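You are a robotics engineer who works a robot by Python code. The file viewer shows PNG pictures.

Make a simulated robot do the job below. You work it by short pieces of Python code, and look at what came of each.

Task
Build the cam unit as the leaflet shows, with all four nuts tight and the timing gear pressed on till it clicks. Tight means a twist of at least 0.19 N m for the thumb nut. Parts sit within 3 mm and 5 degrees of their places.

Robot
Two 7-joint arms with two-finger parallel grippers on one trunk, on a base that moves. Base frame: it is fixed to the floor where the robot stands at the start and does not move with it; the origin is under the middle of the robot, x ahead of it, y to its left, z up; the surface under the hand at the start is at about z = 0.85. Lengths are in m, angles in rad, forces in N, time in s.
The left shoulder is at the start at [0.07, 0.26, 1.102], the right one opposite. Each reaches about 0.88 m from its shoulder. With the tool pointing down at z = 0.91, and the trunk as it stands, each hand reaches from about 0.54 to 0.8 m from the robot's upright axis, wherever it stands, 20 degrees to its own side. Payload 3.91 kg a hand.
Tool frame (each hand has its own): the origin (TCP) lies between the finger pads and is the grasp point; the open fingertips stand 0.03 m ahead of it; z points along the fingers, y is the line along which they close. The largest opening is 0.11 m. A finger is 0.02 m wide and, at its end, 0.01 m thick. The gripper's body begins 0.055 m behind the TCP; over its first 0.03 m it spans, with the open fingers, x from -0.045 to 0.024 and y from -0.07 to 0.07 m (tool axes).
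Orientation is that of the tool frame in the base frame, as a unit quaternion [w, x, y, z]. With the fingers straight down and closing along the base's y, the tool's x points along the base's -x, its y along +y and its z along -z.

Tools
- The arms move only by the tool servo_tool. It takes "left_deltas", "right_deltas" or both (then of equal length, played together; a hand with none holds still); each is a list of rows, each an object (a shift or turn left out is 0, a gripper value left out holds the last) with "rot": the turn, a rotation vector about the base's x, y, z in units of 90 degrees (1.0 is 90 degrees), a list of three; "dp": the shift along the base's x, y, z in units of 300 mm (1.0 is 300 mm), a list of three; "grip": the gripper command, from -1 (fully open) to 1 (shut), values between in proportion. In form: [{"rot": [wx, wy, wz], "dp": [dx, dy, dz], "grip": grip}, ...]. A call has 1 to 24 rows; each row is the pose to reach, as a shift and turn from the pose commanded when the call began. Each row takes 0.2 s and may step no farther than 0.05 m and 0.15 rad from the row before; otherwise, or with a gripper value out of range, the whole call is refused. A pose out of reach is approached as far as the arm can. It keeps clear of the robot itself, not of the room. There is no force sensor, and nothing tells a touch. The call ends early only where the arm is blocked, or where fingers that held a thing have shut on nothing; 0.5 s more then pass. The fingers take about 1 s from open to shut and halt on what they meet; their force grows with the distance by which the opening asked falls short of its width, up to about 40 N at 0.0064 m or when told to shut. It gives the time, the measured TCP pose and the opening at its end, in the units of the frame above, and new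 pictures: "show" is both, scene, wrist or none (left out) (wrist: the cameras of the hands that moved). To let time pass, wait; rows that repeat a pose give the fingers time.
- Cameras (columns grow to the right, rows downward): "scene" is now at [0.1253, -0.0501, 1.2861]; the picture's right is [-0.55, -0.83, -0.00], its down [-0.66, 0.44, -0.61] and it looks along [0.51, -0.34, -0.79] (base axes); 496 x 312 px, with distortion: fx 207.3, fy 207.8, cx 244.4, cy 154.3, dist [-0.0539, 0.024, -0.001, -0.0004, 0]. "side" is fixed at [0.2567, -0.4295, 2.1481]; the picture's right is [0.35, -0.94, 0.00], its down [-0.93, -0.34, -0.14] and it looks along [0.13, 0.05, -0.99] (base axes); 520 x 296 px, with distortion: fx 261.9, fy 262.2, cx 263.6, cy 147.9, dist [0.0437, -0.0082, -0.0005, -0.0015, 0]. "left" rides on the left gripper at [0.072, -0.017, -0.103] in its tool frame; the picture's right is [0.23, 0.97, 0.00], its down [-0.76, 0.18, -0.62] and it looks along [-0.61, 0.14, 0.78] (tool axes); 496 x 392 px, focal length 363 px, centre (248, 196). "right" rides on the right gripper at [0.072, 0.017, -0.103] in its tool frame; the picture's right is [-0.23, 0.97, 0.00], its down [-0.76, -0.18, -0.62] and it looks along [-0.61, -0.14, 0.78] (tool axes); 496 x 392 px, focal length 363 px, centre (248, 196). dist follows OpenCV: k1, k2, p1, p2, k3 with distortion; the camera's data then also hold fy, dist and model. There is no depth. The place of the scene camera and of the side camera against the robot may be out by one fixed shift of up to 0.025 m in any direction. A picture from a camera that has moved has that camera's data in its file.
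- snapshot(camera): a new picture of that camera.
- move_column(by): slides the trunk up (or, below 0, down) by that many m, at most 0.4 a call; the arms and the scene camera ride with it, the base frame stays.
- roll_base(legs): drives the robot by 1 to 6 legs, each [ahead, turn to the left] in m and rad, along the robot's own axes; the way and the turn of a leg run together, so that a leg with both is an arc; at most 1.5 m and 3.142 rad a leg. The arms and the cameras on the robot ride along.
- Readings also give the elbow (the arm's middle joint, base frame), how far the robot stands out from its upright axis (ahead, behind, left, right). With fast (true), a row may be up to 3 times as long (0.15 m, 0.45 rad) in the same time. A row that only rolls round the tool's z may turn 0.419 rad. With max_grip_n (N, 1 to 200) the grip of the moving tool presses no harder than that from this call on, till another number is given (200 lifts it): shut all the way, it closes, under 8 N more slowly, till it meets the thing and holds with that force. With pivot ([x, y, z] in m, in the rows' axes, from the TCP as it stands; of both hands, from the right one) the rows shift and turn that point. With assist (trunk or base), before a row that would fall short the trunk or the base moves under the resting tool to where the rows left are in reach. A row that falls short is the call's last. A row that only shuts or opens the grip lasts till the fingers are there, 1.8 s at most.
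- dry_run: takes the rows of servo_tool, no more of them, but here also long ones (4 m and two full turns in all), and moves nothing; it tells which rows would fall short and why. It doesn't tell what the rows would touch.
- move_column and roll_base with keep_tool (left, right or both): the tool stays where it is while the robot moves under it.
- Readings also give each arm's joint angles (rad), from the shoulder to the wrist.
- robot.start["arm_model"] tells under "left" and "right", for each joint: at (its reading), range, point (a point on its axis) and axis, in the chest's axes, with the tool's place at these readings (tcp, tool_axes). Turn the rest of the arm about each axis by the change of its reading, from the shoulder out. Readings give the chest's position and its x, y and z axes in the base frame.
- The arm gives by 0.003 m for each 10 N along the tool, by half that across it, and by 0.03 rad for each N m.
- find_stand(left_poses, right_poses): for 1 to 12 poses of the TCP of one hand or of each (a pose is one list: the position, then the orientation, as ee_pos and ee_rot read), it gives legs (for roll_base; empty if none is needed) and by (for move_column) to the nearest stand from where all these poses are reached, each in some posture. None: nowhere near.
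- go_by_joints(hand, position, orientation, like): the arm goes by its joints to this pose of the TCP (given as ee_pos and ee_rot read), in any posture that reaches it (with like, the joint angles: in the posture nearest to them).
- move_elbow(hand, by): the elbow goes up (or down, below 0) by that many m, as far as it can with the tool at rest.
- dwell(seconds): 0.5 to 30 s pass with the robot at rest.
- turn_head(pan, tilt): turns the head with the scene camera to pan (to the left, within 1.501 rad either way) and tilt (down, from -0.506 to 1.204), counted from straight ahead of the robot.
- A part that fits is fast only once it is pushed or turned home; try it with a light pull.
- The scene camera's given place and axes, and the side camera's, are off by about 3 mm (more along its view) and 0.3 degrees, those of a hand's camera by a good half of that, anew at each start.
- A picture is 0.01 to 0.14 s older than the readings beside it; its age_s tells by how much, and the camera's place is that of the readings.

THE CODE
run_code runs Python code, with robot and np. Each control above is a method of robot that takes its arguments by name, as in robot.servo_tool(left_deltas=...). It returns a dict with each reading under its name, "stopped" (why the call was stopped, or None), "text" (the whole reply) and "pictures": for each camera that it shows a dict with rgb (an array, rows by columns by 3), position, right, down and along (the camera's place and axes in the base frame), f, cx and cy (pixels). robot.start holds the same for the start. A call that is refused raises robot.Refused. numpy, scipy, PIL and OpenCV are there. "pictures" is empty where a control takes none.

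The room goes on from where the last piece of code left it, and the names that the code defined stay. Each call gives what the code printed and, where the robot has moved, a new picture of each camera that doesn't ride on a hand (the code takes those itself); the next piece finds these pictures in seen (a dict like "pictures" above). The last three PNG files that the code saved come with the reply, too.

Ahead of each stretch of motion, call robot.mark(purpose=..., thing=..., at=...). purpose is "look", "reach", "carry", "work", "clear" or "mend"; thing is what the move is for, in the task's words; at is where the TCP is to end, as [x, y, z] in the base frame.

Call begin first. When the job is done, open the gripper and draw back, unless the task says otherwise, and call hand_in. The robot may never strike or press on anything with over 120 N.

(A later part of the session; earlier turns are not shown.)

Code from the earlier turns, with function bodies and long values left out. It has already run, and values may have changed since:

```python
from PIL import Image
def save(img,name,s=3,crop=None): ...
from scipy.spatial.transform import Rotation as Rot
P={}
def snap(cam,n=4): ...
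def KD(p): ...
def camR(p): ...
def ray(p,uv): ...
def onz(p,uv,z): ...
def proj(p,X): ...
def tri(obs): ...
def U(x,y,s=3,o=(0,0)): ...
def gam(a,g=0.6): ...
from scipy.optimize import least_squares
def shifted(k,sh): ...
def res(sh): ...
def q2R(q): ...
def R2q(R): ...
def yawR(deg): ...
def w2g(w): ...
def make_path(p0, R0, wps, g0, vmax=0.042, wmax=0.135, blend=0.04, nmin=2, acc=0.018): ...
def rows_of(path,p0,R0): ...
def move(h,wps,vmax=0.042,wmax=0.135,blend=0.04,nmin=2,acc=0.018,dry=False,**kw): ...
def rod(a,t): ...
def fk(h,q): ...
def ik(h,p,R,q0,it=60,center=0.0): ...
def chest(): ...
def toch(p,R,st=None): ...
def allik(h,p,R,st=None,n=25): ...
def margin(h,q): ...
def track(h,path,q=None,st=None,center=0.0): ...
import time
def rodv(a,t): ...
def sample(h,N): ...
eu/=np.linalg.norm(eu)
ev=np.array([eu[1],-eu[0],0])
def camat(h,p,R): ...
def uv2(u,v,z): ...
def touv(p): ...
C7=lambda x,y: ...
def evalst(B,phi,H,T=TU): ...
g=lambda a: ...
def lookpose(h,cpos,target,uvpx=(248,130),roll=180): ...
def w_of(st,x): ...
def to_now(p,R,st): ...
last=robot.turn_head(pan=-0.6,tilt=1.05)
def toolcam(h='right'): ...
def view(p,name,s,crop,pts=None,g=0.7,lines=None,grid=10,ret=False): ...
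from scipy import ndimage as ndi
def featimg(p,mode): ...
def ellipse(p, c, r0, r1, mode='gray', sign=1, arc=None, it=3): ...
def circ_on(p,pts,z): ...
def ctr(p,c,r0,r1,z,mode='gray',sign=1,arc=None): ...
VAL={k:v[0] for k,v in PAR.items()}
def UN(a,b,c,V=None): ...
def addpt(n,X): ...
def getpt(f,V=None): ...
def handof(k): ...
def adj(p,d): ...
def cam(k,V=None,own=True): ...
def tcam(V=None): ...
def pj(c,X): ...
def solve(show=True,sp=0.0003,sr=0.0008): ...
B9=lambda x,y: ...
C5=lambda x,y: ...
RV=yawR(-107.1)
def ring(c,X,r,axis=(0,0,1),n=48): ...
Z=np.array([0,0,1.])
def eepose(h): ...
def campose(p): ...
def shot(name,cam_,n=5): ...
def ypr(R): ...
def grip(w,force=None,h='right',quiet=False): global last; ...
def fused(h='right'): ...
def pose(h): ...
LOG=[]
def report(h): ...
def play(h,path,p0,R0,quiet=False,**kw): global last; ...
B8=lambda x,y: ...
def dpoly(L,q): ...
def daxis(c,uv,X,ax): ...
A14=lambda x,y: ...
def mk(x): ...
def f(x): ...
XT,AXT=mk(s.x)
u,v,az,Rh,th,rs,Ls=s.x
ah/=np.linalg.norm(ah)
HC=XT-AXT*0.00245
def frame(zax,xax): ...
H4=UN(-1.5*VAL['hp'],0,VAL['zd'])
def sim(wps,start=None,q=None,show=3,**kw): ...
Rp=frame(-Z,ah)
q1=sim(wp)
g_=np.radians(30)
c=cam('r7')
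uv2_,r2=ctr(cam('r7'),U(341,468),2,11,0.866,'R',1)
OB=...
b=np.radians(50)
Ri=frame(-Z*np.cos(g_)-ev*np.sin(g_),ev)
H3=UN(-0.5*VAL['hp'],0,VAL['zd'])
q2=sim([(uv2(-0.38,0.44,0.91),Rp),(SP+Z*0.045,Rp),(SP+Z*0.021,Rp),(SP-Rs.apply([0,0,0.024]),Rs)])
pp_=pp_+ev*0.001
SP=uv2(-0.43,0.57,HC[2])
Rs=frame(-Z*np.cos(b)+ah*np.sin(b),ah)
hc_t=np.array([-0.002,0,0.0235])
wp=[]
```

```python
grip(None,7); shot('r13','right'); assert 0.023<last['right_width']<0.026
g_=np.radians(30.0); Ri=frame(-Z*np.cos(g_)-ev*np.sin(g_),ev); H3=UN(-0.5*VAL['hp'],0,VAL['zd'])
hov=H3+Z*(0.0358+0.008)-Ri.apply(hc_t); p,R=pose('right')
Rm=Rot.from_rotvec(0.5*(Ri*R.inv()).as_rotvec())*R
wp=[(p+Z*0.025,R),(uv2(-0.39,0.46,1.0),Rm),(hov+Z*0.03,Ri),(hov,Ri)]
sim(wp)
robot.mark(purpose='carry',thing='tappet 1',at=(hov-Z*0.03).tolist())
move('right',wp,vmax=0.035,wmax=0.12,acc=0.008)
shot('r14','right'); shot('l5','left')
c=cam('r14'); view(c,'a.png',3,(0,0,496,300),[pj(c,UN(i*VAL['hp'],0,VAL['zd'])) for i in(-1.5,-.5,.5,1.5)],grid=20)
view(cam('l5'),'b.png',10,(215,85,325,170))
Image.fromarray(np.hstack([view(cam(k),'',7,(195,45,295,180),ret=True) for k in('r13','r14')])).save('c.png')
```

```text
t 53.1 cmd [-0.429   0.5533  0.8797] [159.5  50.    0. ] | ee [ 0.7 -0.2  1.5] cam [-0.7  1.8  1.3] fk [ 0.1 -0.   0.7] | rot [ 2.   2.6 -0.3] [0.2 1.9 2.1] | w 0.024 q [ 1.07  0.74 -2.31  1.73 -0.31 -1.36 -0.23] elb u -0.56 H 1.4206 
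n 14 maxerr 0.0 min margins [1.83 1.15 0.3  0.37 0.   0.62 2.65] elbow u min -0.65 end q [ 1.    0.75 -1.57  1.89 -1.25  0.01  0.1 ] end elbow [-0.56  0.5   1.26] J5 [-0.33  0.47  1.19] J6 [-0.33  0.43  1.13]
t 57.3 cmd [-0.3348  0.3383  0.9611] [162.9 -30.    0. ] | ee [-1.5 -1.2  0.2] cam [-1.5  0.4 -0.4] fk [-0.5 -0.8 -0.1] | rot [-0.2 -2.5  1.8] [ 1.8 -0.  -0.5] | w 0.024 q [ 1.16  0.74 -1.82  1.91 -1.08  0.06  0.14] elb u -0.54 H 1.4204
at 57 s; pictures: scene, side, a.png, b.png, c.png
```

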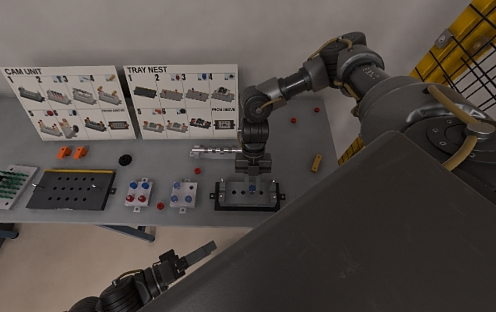

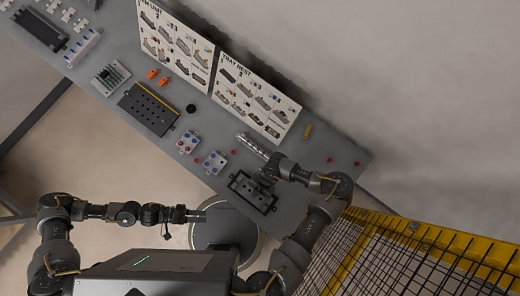

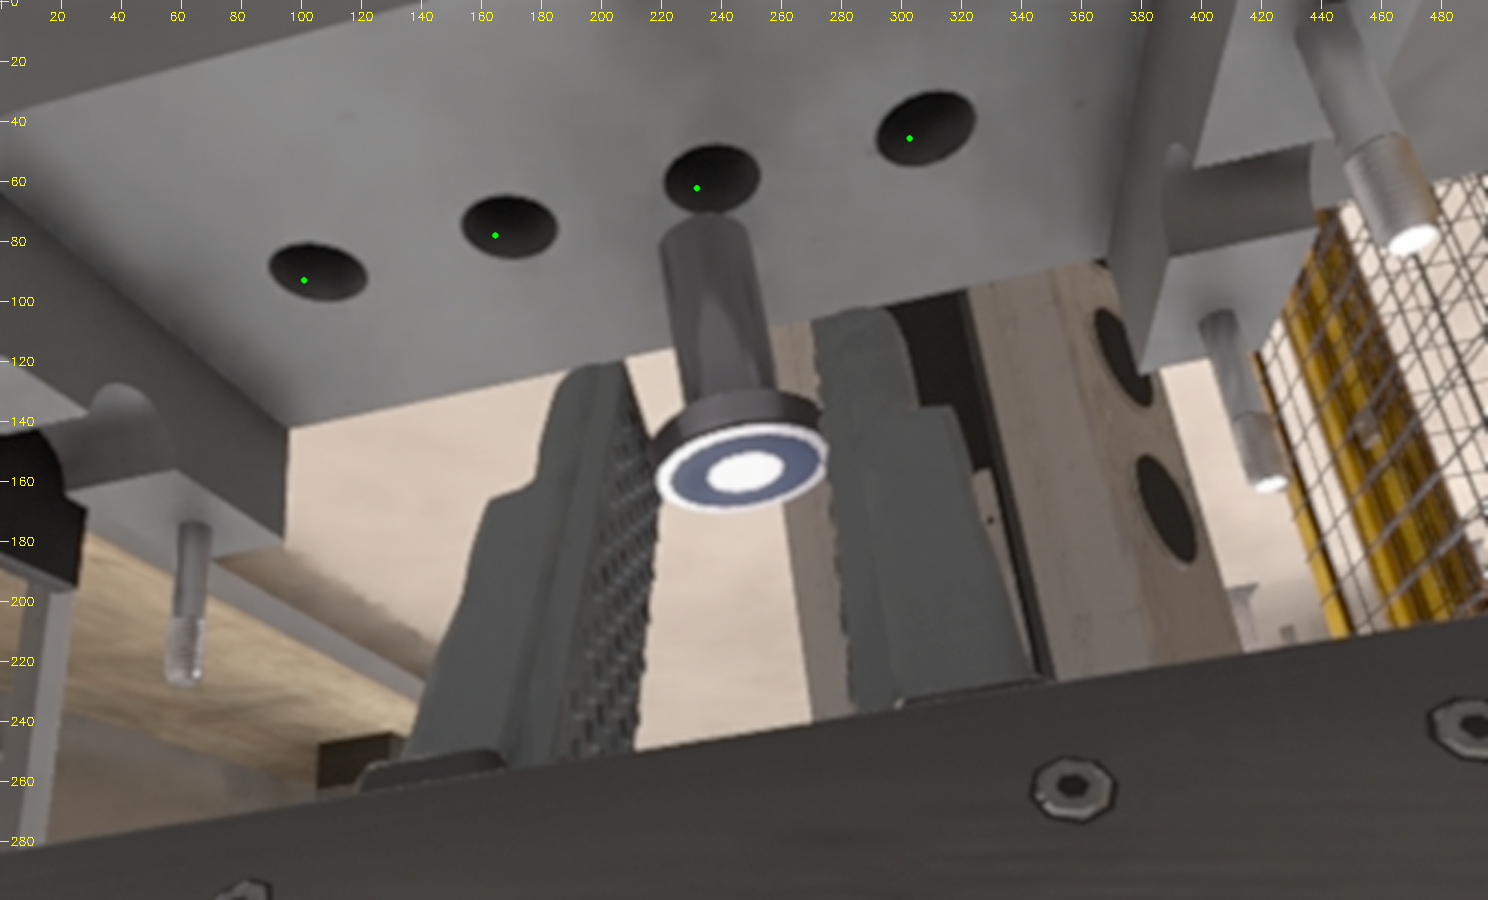

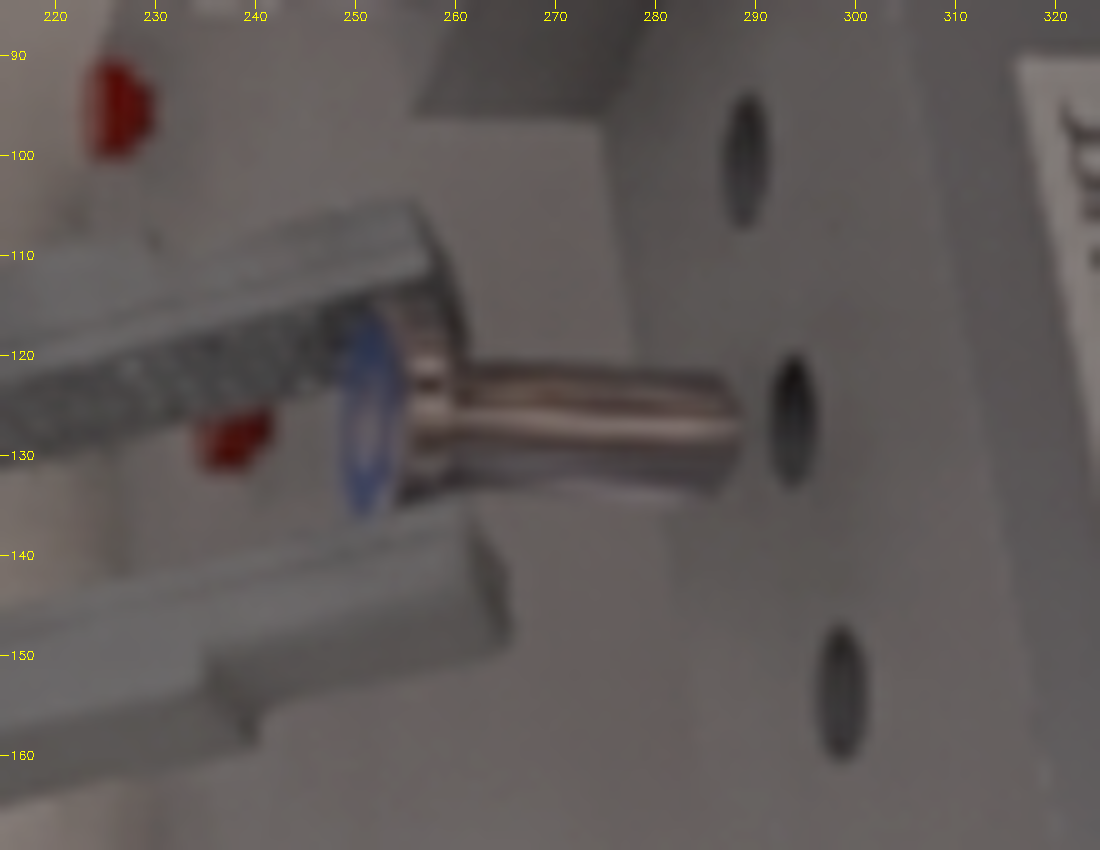

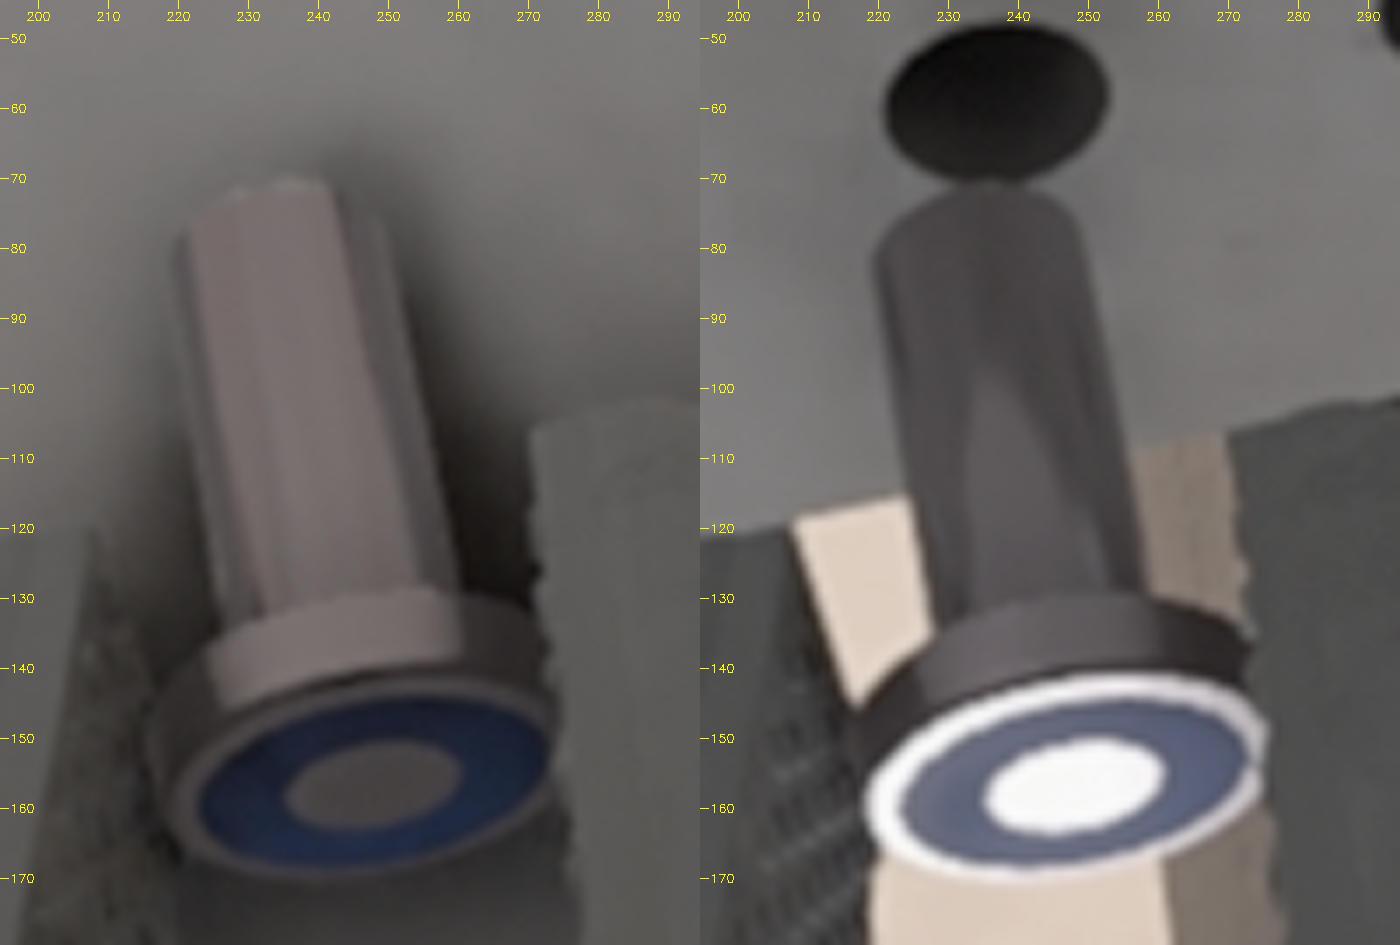

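```python
zdk=lambda:UN(0,0,VAL['zd'])[2]
for i,q,arc in [(1.5,(318,272),None),(0.5,(509,226),None),(-0.5,(712,178),[(-235,55)]),(-1.5,(926,128),None)]:
    uv_,r_=ctr(cam('r14'),U(*q),5,22,zdk(),arc=arc); print(r_,end=' '); OB.append(('r14','%g*hp,0,zd'%i,uv_,0.2))
for f,q in [('-sx,-sy,st',(1270,485)),('-sx,sy,st',(1411,240)),('sx-pw,-bw,zd',(290,429)),('sx-pw,-bw,0',(285,545)),('-sx+pw,-bw,0',(1142,374)),('sx-pw,-br,0',(178,470)),('-sx+pw,-br,0',(1168,258))]: OB.append(('r14',f,np.array(U(*q)),0.5))
solve(sp=0.0008,sr=0.0012)
cr=cam('r14'); cl=dict(cam('l2')); cl['rgb']=P['l5']['rgb']
for i in (0.5,-0.5,-1.5): print(ellipse(cl,pj(cl,UN(i*VAL['hp'],0,VAL['zd'])),0.5,9)[0]-pj(cl,UN(i*VAL['hp'],0,VAL['zd'])))
Rr=lambda x,y:np.array(U(x-700,y,7,(195,45))); Ll=lambda x,y:np.array(U(x,y,10,(215,85)))
H3=UN(-0.5*VAL['hp'],0,VAL['zd'])
def mk(x):
    ax=-Z+eu*x[3]+ev*x[4]; ax/=np.linalg.norm(ax); return H3+uv2(*x[:3]),ax
def f(x):
    X,ax=mk(x); rs_,L_=x[5:7]; out=[]   # X: end of the stem's cylinder
    out+=list(pj(cr,X-ax*L_)-Rr(1075,786))+list(pj(cl,X-ax*L_)-Ll(370,425))
    for q in [(872,265),(890,380),(912,500),(931,620),(1087,260),(1135,470),(1148,590)]: out.append((abs(daxis(cr,Rr(*q),X,ax))-rs_)*2200)
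    for q in [(500,360),(700,372),(500,487),(700,497)]: out.append((abs(daxis(cl,Ll(*q),X,ax))-rs_)*1000)
    for q in [(910,205),(985,179),(1050,196)]: out.append(dpoly(ring(cr,X,rs_,ax),Rr(*q)))
    out.append(dpoly(ring(cl,X+ax*0.0014,rs_-0.0014,ax),Ll(746,432)))
    out+=[x[4]/0.03,(L_-0.0372)/0.001]
    return out
s=least_squares(f,[0,0,0.009,0,0,0.0067,0.037],x_scale=[1,1,1,30,30,1,1]); print(s.x*1e3,np.round(s.fun,1))
```

```text
0.0071063505324262715 0.007137947078634493 0.007186459056985777 0.00717244337187141 u=-320.22(0.61) v=324.76(0.47) z=921.04(0.69) yaw=-2.52(2.15) hp=32.02(0.12) zd=-24.21(0.17) sx=88.08(0.29) sy=27.91(0.14) pw=10.17(0.08) bw=40.07(0.15) zb=-64.24(0.40) pl=119.60(1.34) pv=55.06(1.28) zt=-69.35(1.55) st=28.88(0.20) left0=0.76(1.15) left1=-1.45(1.15) left2=-2.05(1.33) left3=-1.12(2.41) left4=0.01(2.30) left5=-1.71(1.75) right0=0.99(0.36) right1=0.29(0.33) right2=0.93(0.48) right3=-2.08(1.79) right4=1.15(1.79) right5=-2.61(1.43) br=9.18(0.11) wx=107.17(0.39) wt=4.72(0.19) wy=24.38(0.14) wz=9.68(0.41)
l2 [ 0.12 -0.23 -0.33 -0.18  0.   -0.27]; r1 [ 0.29  0.92 -0.09 -0.55  0.22  0.25]; r14 [-0.78  0.08 -0.46 -0.14 -0.64  0.08]; r2 [ 0.02 -0.13  0.16  0.22 -0.06 -0.04]; r3 [-0.45 -0.19 -0.03  0.06 -0.15 -0.02]; r5 [ 0.37 -0.42  0.36  0.16  0.26  0.27]; r6 [ 0.04 -0.16 -0.04  0.09  0.01  0.03]; r7 [ 0.37  0.31  0.02 -0.16  0.18 -0.01]; 
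bad: [('r14', '-sx+pw,-bw,0', [-1.1, 0.0])] cost 67.3 n 150
[0.0502 0.1331]
[ 0.0014 -0.0118]
[-0.1565  0.0365]
[ 2.5635 -1.3427 10.1218 44.0077 10.5745  6.6906 38.0717] [-0.2 -0.4 -0.1 -0.6  0.1  0.2 -0.2 -0.1 -0.   0.8 -0.7  0.  -0.1 -0.3 -0.2  0.2  0.4  0.2  0.2  0.4  0.9]
at 57 s; pictures: none, as the robot has not moved
```

```python
X,ax=mk(s.x); p,R=pose('right')
dR=Rot.from_rotvec(np.cross(ax,-Z)); Xg=H3+Z*0.0035
pn_=Xg+dR.apply(p-X); Rn_=dR*R
move('right',[(pn_,Rn_)],nmin=4)
shot('r15','right'); shot('l6','left')
def pnp(k,obs,sp=0.001,sr=0.0015):
    c0=cam(k,own=False)
    def f(d):
        c=adj(c0,d*np.array([sp]*3+[sr]*3)); return np.concatenate([(pj(c,X)-uv)/s_ for X,uv,s_ in obs]+[d])
    s_=least_squares(f,np.zeros(6)); return adj(c0,s_.x*np.array([sp]*3+[sr]*3))
c=cam('r15'); ob=[]
for i in (1.5,0.5,-1.5):
    Xh=UN(i*VAL['hp'],0,VAL['zd']); uv_,r_=ctr(c,pj(c,Xh),5,24,zdk()); ob.append((Xh,uv_,0.2)); OB.append(('r15','%g*hp,0,zd'%i,uv_,0.2))
cr=pnp('r15',ob)
def lcam(k): c=dict(cam('l2')); c['rgb']=P[k]['rgb']; return c
Xn=cr['position']+camR(cr)@(camR(cam('r14')).T@(X-cam('r14')['position'])); axn=camR(cr)@camR(cam('r14')).T@ax; print(touv(Xn-H3)*1e3,touv(axn))
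view(cr,'a.png',7,(195,45,295,180),lines=[ring(cr,Xn,0.0067,axn),ring(cr,H3,0.0072)])
view(lcam('l6'),'b.png',10,(235,95,315,160),lines=[ring(lcam('l6'),Xn,0.0067,axn),ring(lcam('l6'),Xn-axn*0.038,0.0124,axn)])
```

```text
t 58.3 cmd [-0.335   0.3402  0.9543] [161.4 -30.6   2.9] | ee [-1.3 -1.1  0.4] cam [-1.1  0.3  0.8] fk [-0.7 -1.1  0.3] | rot [-0.1  1.5 -0.4] [0.2 5.1 1.9] | w 0.024 q [ 1.16  0.71 -1.83  1.87 -1.1   0.08  0.14] elb u -0.53 H 1.4204 
[0.2945 0.3581 4.0788] [ 0.0045  0.0019 -1.    ]
at 58 s; pictures: scene, side, a.png, b.png
```

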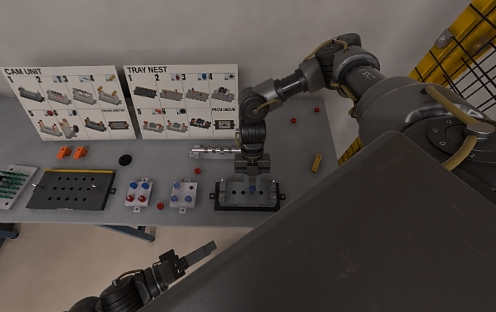

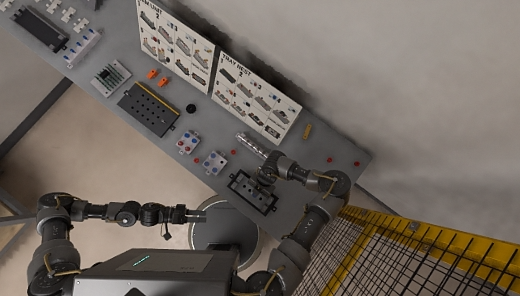

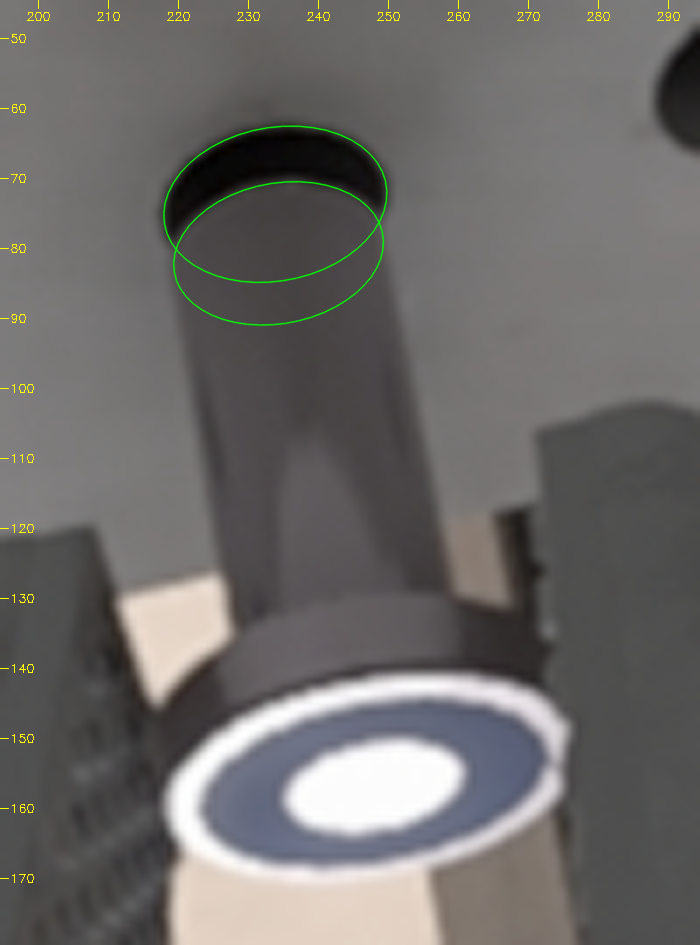

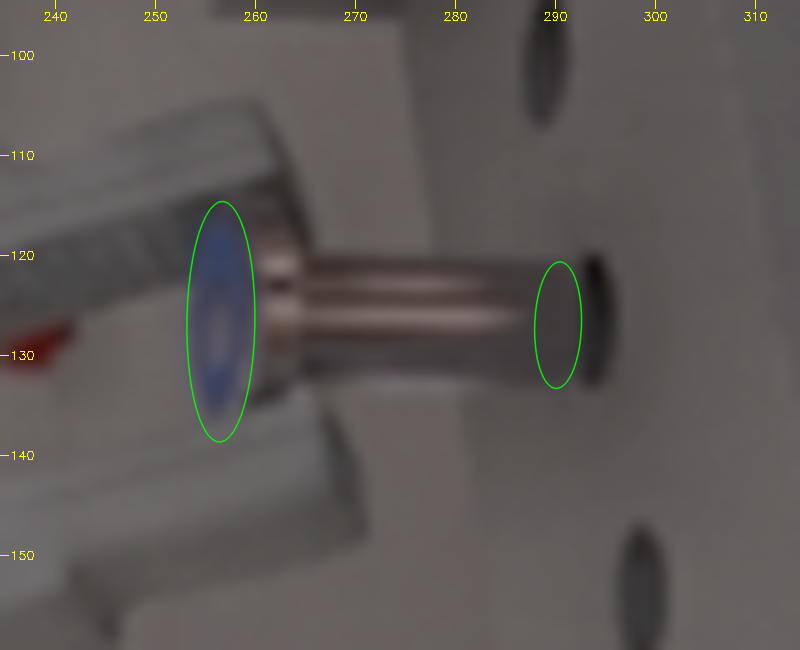

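```python
p,R=pose('right'); p1=p+uv2(-0.0002,-0.0003,-0.003)
move('right',[(p1,),(p1-Z*0.022,)],vmax=0.005,wmax=0.05,acc=0.002)
shot('r16','right'); shot('l7','left')
view(cam('r16'),'a.png',5,(175,45,315,190)); view(lcam('l7'),'b.png',8,(235,85,325,170))
```

```text
t 60.1 cmd [-0.3352  0.3399  0.9293] [161.4 -30.6   2.9] | ee [0.  1.  1.2] cam [0.2 1.6 1.5] fk [-0.4  0.6  0.6] | rot [-0.3 -0.4  0.1] [0.3 2.9 1.4] | w 0.024 q [ 1.11  0.69 -1.84  1.79 -1.07  0.08  0.09] elb u -0.53 H 1.4204
at 60 s; pictures: scene, side, a.png, b.png
```

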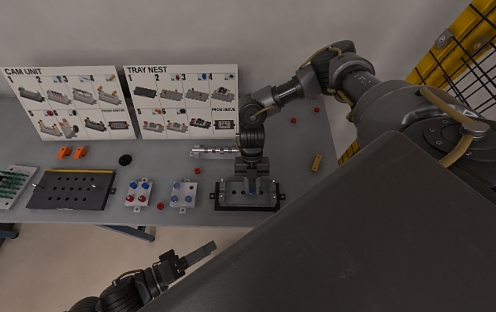

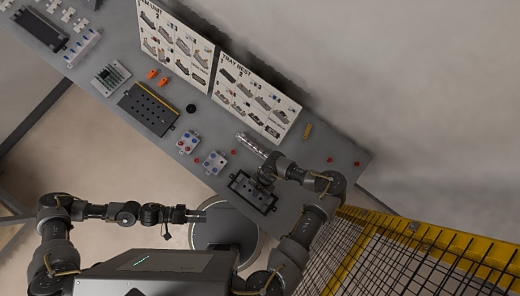

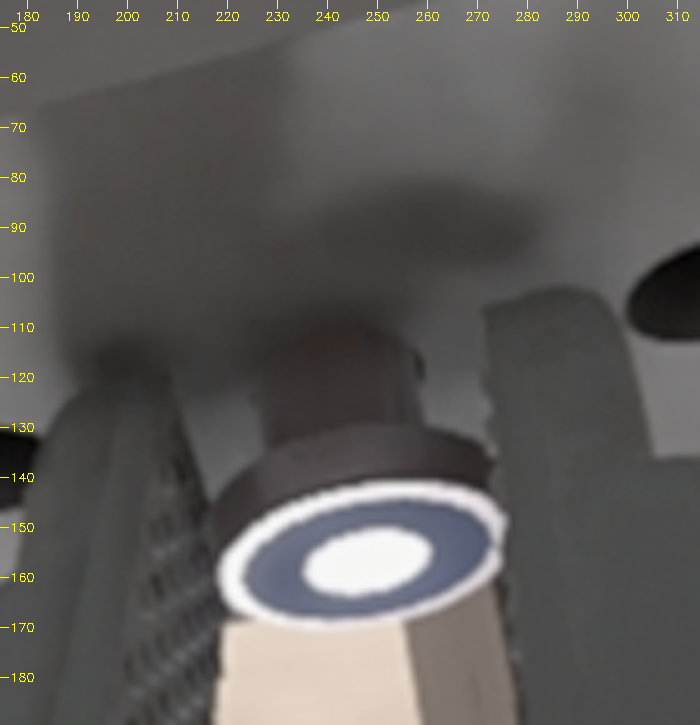

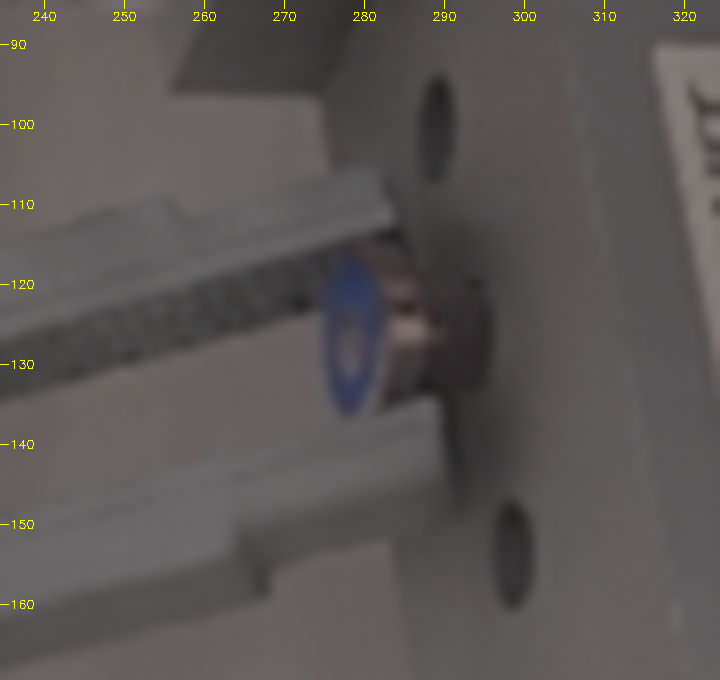

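```python
p,R=pose('right')
robot.mark(purpose='clear',thing='tappet 1',at=(p+Z*0.05).tolist())
grip(0.036); shot('r17','right')
X4=getpt('v4'); tg=np.r_[X4[:2],0.932]
wp=[(p+Z*0.05,R),(uv2(-0.28,0.32,1.005),Rot.from_rotvec(0.35*(RV*R.inv()).as_rotvec())*R),(uv2(-0.15,0.305,1.0),Rot.from_rotvec(0.85*(RV*R.inv()).as_rotvec())*R),(tg+Z*0.015,RV),(tg,RV)]
sim(wp)
robot.mark(purpose='reach',thing='tappet 2',at=np.r_[X4[:2],0.9125].tolist())
move('right',wp,acc=0.012)
shot('r18','right'); shot('l8','left')
view(cam('r17'),'a.png',5,(175,45,315,190)); view(lcam('l8'),'b.png',8,(235,85,325,170),lines=[ring(lcam('l8'),H3+Z*0.005,0.0124)])
def valve_in_tool(k,ztop):
    # centre of a tappet top at world height ztop, relative to the TCP (world axes), from one picture
    p,R=pose('right'); tc=tcam(); c=dict(P[k]); M=R.as_matrix()@camR(tc); c['position']=p+BIAS+R.apply(tc['position']); c['right'],c['down'],c['along']=M.T
    uv_,r_=ctr(c,pj(c,np.r_[p[:2],ztop]),4,17,ztop,'blue',1); return onz(c,uv_,ztop)-p-BIAS,r_,uv_
L_=[l for l in LOG[1:] if l[0]=='right']; BIAS=np.mean([(l[3]+l[5])/2-l[1] for l in L_],0); print('bias',touv(BIAS),'ee',touv(np.mean([l[3]-l[1] for l in L_],0)),'cam',touv(np.mean([l[5]-l[1] for l in L_],0)))
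e,r_,uv_=valve_in_tool('r18',0.8925); print(touv(e),r_)
view(cam('r18'),'c.png',3,(0,0,496,300),[uv_],grid=20)
```

```text
t 60.9 cmd [-0.3352  0.3399  0.9293] [161.4 -30.6   2.9] | ee [0.2 1.1 1.2] cam [0.3 1.6 1.5] fk [-0.3  0.2  0.8] | rot [-0.3 -0.4  0.1] [0.4 3.1 1.6] | w 0.0361 q [ 1.11  0.69 -1.84  1.79 -1.07  0.08  0.09] elb u -0.53 H 1.4204 
n 16 maxerr 0.0 min margins [1.58 0.38 0.55 0.52 0.2  1.74 2.03] elbow u min -0.533 end q [ 1.29 -0.02 -2.02  1.53 -1.12 -0.26 -0.97] end elbow [-0.27  0.43  1.3 ] J5 [-0.1   0.32  1.2 ] J6 [-0.11  0.3   1.12]
t 64.8 cmd [-0.1108  0.3001  0.932 ] [-107.1    0.     0. ] | ee [ 0.1  0.8 -1.8] cam [-0.3  0.8 -0.8] fk [-0.6  0.7 -0.7] | rot [ 3.2  2.4 -0.9] [3.  1.8 1.2] | w 0.0361 q [ 1.32 -0.03 -2.07  1.54 -1.07 -0.24 -0.95] elb u -0.27 H 1.4207 
bias [-0.0003  0.0003  0.0007] ee [ 0.     -0.0002  0.0007] cam [-0.0006  0.0009  0.0007]
[-0.     -0.0017 -0.0402] 0.004933715737348036
at 65 s; pictures: scene, side, a.png, b.png, c.png
```

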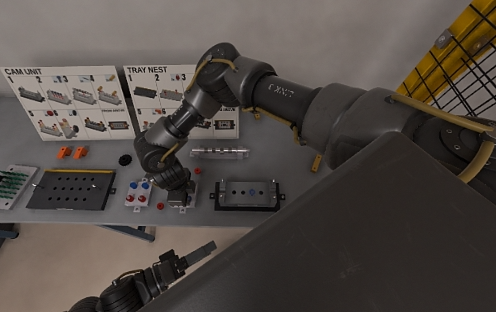

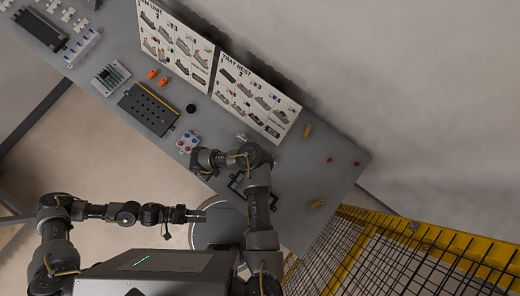

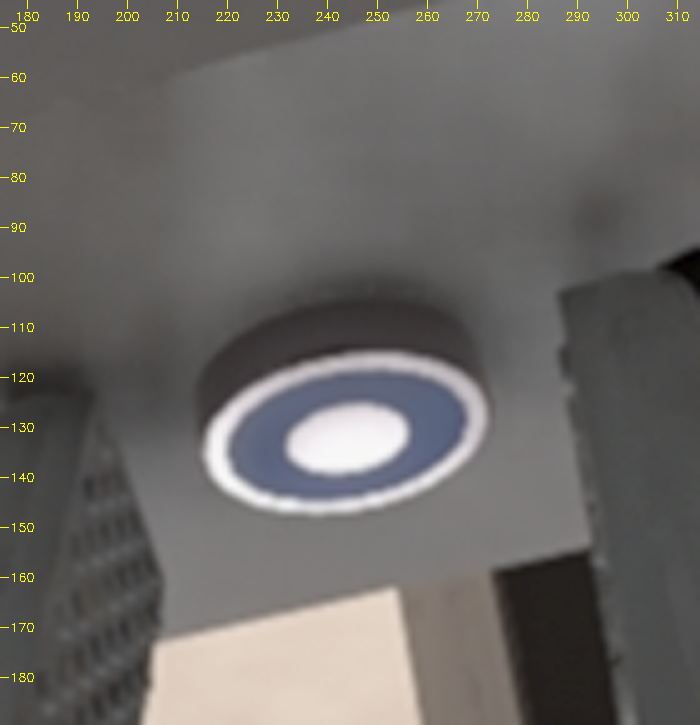

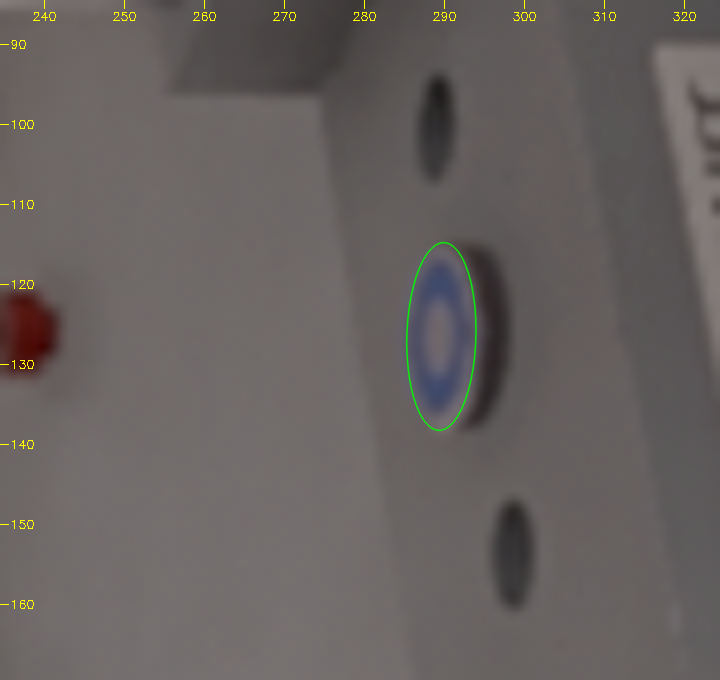

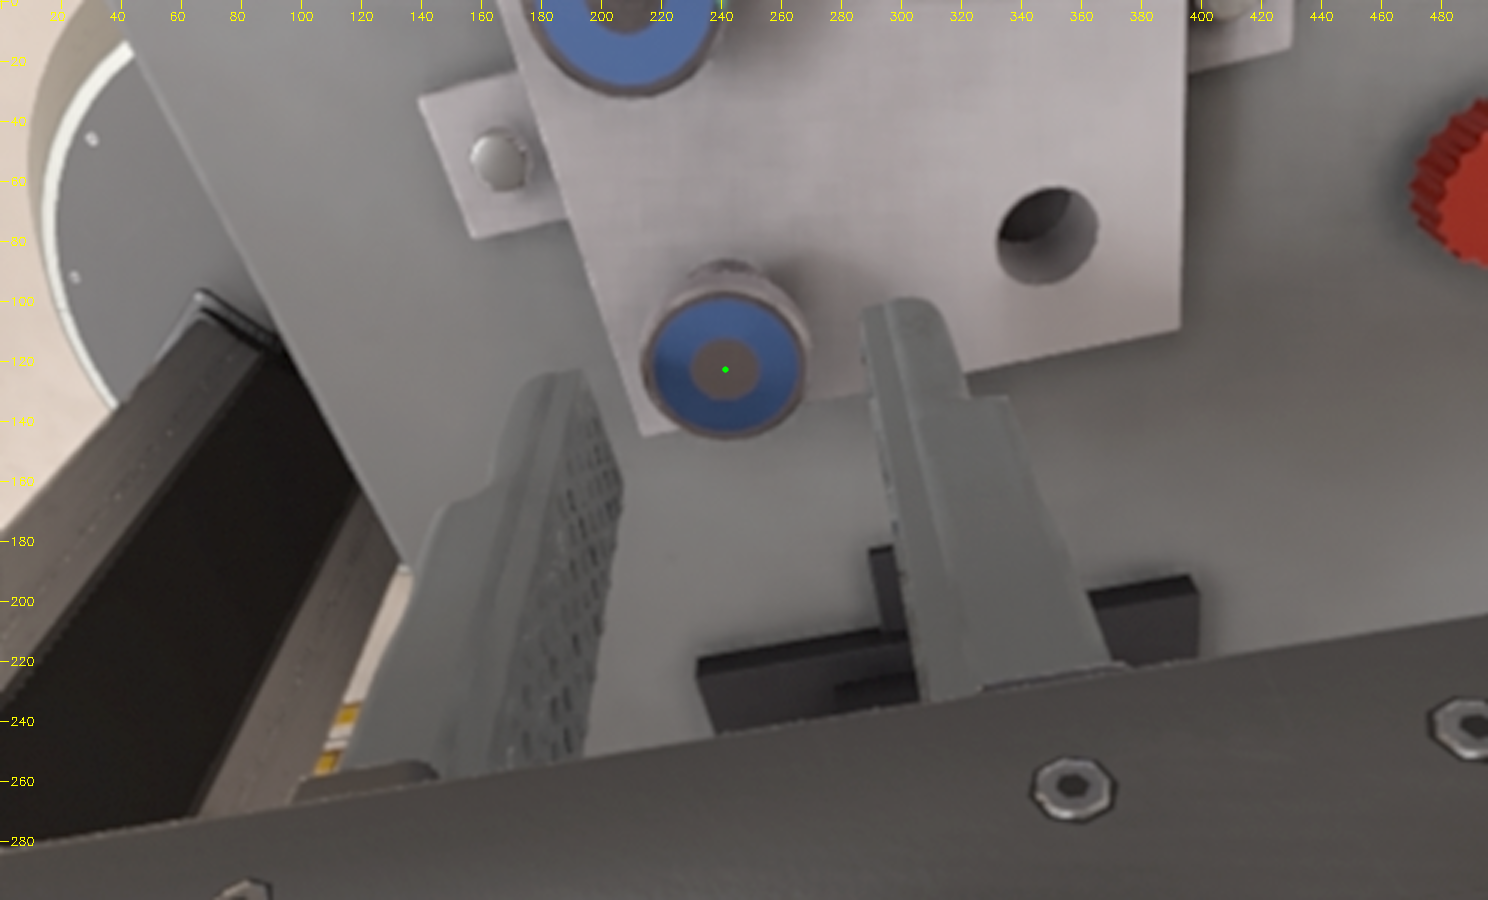

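```python
def fcam(k):
    # right camera with the tool pose fused from both readings
    p=P[k]; pc,Rc_=campose(p); pt_=(pc+p['tcp'])/2; R=Rot.concatenate([Rc_,p['R']]).mean(weights=[2,1]); tc=tcam(); c=dict(p); M=R.as_matrix()@camR(tc)
    c['position']=pt_+R.apply(tc['position']); c['right'],c['down'],c['along']=M.T; return c
def tool_of(c):
    tc=tcam(); R=Rot.from_matrix(camR(c)@camR(tc).T); return c['position']-R.apply(tc['position']),R
def valve_off(k,ztop=0.8925):
    c=fcam(k); p,R=tool_of(c); uv_,r_=ctr(c,pj(c,np.r_[p[:2],ztop]),4,17,ztop,'blue',1); uv3,r3=ctr(c,uv_,15,32,ztop,'blue',-1); print('r',r_,r3); return onz(c,uv_,ztop)-p
e=valve_off('r18'); print(touv(e)); valve_off('r3'); valve_off('r2')
p,R=pose('right'); move('right',[(p+e+Z*0.020,)],nmin=3)
shot('r19','right'); e=valve_off('r19'); print(touv(e)); assert np.hypot(e[0],e[1])<0.002
grip(None,7); shot('r20','right')
H4=UN(-1.5*VAL['hp'],0,VAL['zd'])
robot.mark(purpose='carry',thing='tappet 2',at=(H4+Z*0.032).tolist())
p,R=pose('right'); move('right',[(p+Z*0.024,)],vmax=0.008,acc=0.003)
shot('r21','right')
Image.fromarray(np.hstack([view(cam(k),'',5,(195,60,295,200),ret=True) for k in('r19','r20','r21')])).save('a.png')
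```

```text
r 0.004864688428169981 0.010312609103257844
[ 0.001  -0.0015 -0.0382]
r 0.004864024042750819 0.010339013027698065
r 0.004822223736441312 0.010377506338010826
t 65.8 cmd [-0.1098  0.2986  0.9138] [-107.1    0.     0. ] | ee [-0.9 -0.2  1.2] cam [-1.6  1.5 -0.1] fk [-0.8  0.7  0.4] | rot [ 1.6  1.2 -0.9] [3.2 3.4 1.4] | w 0.0361 q [ 1.28 -0.04 -2.09  1.49 -1.04 -0.25 -0.98] elb u -0.27 H 1.4207 
r 0.004839376886175849 0.010364930163278167
[ 0.0001  0.0004 -0.0219]
t 67.2 cmd [-0.1098  0.2986  0.9138] [-107.1    0.     0. ] | ee [-0.6  0.1  0.8] cam [-1.2  1.7 -0.5] fk [-0.5  0.3 -0.4] | rot [ 3.2  2.4 -0.9] [3.8 2.2 1.4] | w 0.0241 q [ 1.28 -0.04 -2.09  1.49 -1.04 -0.25 -0.99] elb u -0.27 H 1.4207 
t 68.6 cmd [-0.1098  0.2986  0.9378] [-107.1    0.     0. ] | ee [0.6 1.4 0.5] cam [-1.2  1.3 -0.7] fk [-0.3  0.4  0.2] | rot [ 1.6  1.2 -0.9] [4.5 2.4 0.5] | w 0.0241 q [ 1.32 -0.03 -2.06  1.56 -1.09 -0.24 -0.94] elb u -0.27 H 1.4207
at 69 s; pictures: scene, side, a.png
```

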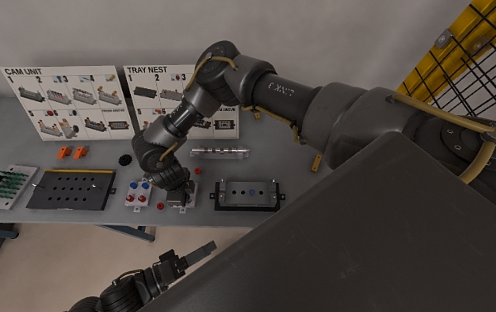

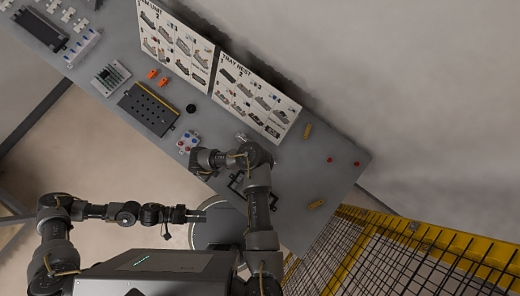

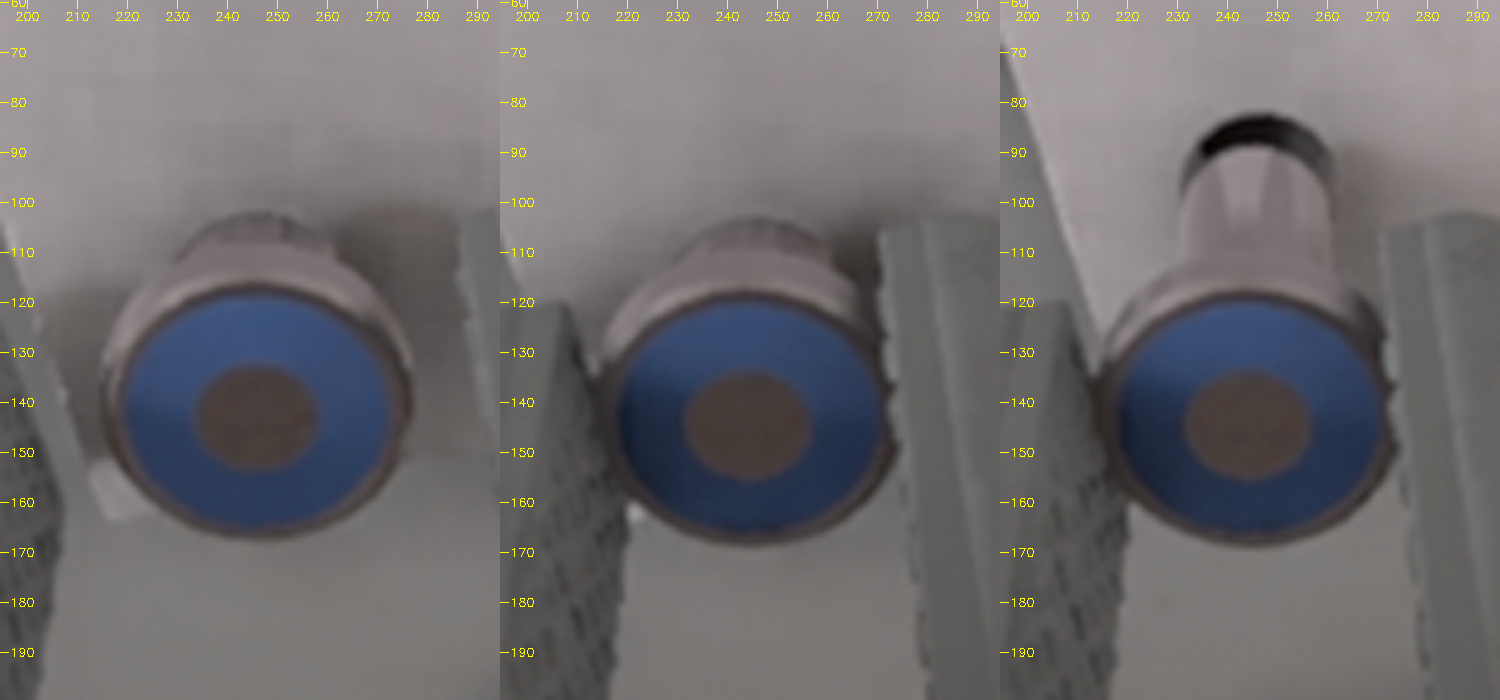

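```python
p,R=pose('right')
wp=[(uv2(-0.125,0.303,0.99),),(uv2(-0.19,0.32,1.022),),(uv2(-0.30,0.325,1.022),),(np.r_[H4[:2],0.98],),(np.r_[H4[:2],0.966],)]
move('right',wp,blend=0.03,vmax=0.033,acc=0.008)
shot('r22','right'); shot('l9','left')
c=fcam('r22'); view(c,'a.png',5,(150,0,340,200),[pj(c,UN(i*VAL['hp'],0,VAL['zd'])) for i in(-1.5,-.5,.5,1.5)])
view(lcam('l9'),'b.png',10,(225,65,315,145))
```

```text
t 72.0 cmd [-0.3683  0.3246  0.966 ] [-107.1    0.     0. ] | ee [-0.7  1.4  0.3] cam [-1.1  1.7  0.7] fk [1.3 1.7 0.9] | rot [ 3.2  2.4 -0.9] [4.7 1.8 0.5] | w 0.0241 q [ 1.3   0.58 -2.15  2.3  -1.13 -0.64 -0.88] elb u -0.48 H 1.4195
at 72 s; pictures: scene, side, a.png, b.png
```

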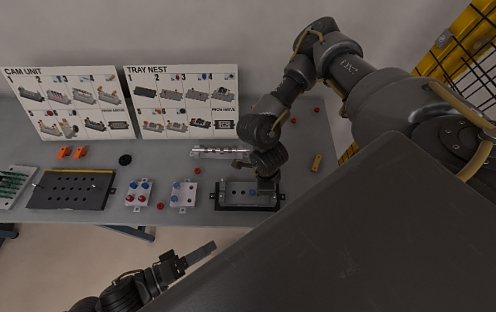

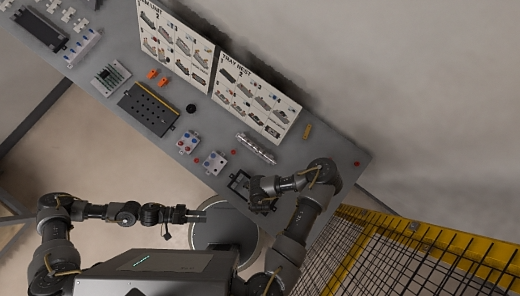

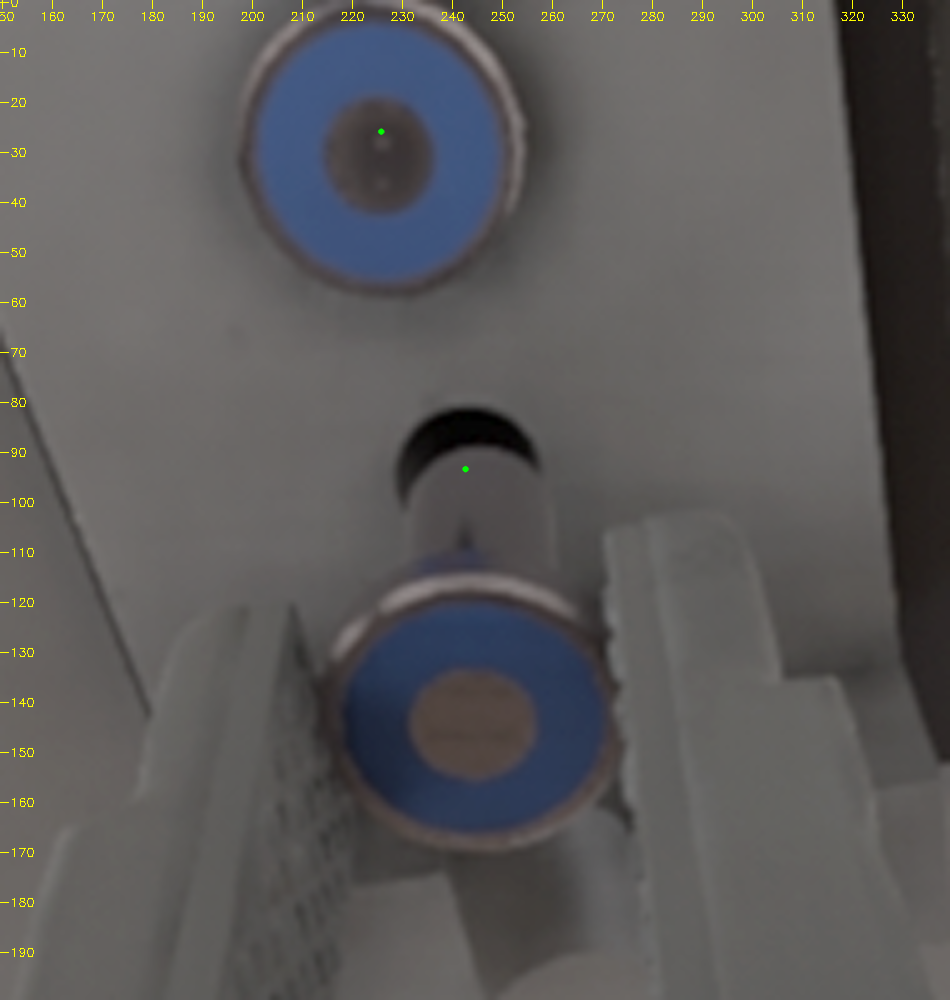

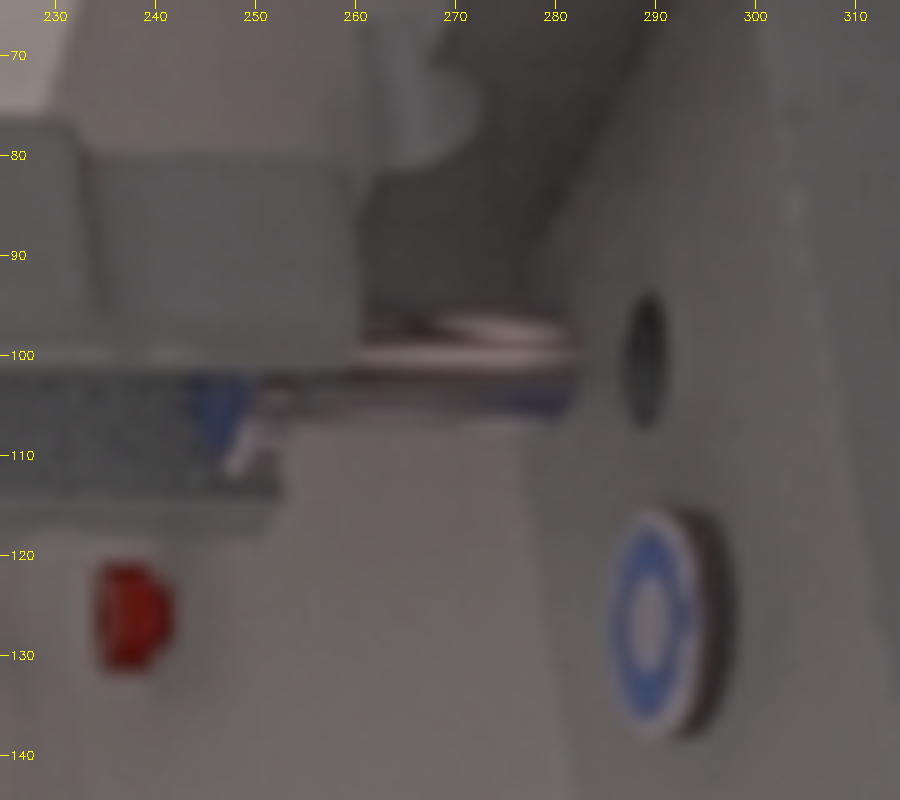

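```python
def edges(c,pts,nrm,sign,w=4,mode='gray',thr=2.0):
    I=featimg(c,mode); tt=np.arange(-w,w+0.01,0.2); out=[];idx=[]
    for i,(q,n_) in enumerate(zip(pts,nrm)):
        if not(1<q[0]<494 and 1<q[1]<390): continue
        pr=ndi.map_coordinates(I,[q[1]+tt*n_[1],q[0]+tt*n_[0]],order=1,mode='nearest'); g=ndi.gaussian_filter1d(pr,3.5,order=1,mode='nearest')*5; g=np.abs(g) if sign==0 else sign*g; j=int(np.argmax(g))
        if 0<j<len(tt)-1 and g[j]>thr:
            den=g[j-1]-2*g[j]+g[j+1]; out.append(q+n_*(tt[j]+0.1*(g[j-1]-g[j+1])/den)); idx.append(i)
    return np.array(out),idx
def arcfit(c,X,r,a0,a1,sign,w=4,mode='gray',fix=True,thr=2.0):
    # horizontal circle at height X[2]; angles counted from the direction toward the camera
    X=np.array(X,float); d=c['position']-X; a=np.arctan2(d[1],d[0])
    for it in range(3):
        t=a+np.radians(np.linspace(a0,a1,25)); D=np.c_[np.cos(t),np.sin(t),0*t]
        pts=np.array([pj(c,X+r*d_) for d_ in D]); tn=np.array([pj(c,X+r*d_+1e-4*np.cross(Z,d_)) for d_ in D])-pts; nr=np.c_[tn[:,1],-tn[:,0]]; nr/=np.linalg.norm(nr,axis=1)[:,None]; nr*=np.sign(((pts-pj(c,X))*nr).sum(1))[:,None]
        E,_=edges(c,pts,nr,sign,w if it==0 else 2.5,mode,thr); W_=np.array([onz(c,q,X[2]) for q in E])[:,:2]
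        s_=least_squares(lambda x:np.linalg.norm(W_-x[:2],axis=1)-(r if fix else x[2]),np.r_[X[:2],r],loss='soft_l1',f_scale=0.0001); X[:2]=s_.x[:2]
        if not fix: r=s_.x[2]
    return X,r,len(E),round(float(np.abs(s_.fun).mean()*1e3),2)
def stem_off(k,Hh,top=0.0218):
    c=fcam(k); p,R=tool_of(c); A=arcfit(c,Hh,0.00717,-65,65,1,5); B=arcfit(c,p-Z*(top+0.0375),0.00665,-50,50,-1,5)
    print('hole',touv(A[0]-Hh)*1e3,A[2:],'tip-tcp',touv(B[0]-p)*1e3,B[2:],'tip-hole',touv(B[0]-A[0])*1e3); return B[0]-A[0]
e=stem_off('r22',H4)
view(lcam('l9'),'a.png',10,(225,65,315,145),lines=[ring(lcam('l9'),H4+e,0.00665),ring(lcam('l9'),H4+e+Z*0.0375,0.0124)])
assert np.hypot(e[0],e[1])<0.003
def insert(e,depth=0.0265):
    p,R=pose('right'); p1=p-e+Z*0.0035
    move('right',[(p1,),(p1-Z*(0.0035+depth),)],vmax=0.005,wmax=0.05,acc=0.002,blend=0.002)
insert(e)
shot('r23','right'); shot('l10','left')
view(cam('r23'),'b.png',5,(175,45,315,190)); view(lcam('l10'),'c.png',8,(235,65,325,150))
```

```text
hole [-0.8684  0.1078  0.    ] (25, 0.03) tip-tcp [  0.4786  -0.0941 -59.3   ] (25, 0.04) tip-hole [ 0.4401  1.354  10.3894]
t 74.2 cmd [-0.3687  0.3233  0.9291] [-107.1    0.     0. ] | ee [0.8 0.7 0.9] cam [-0.7  1.   1. ] fk [0.4 1.7 0.4] | rot [ 1.6  1.2 -0.9] [1.5 3.  0.2] | w 0.0241 q [ 1.22  0.59 -2.16  2.19 -1.04 -0.69 -1.02] elb u -0.49 H 1.42
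at 74 s; pictures: scene, side, a.png, b.png, c.png
```

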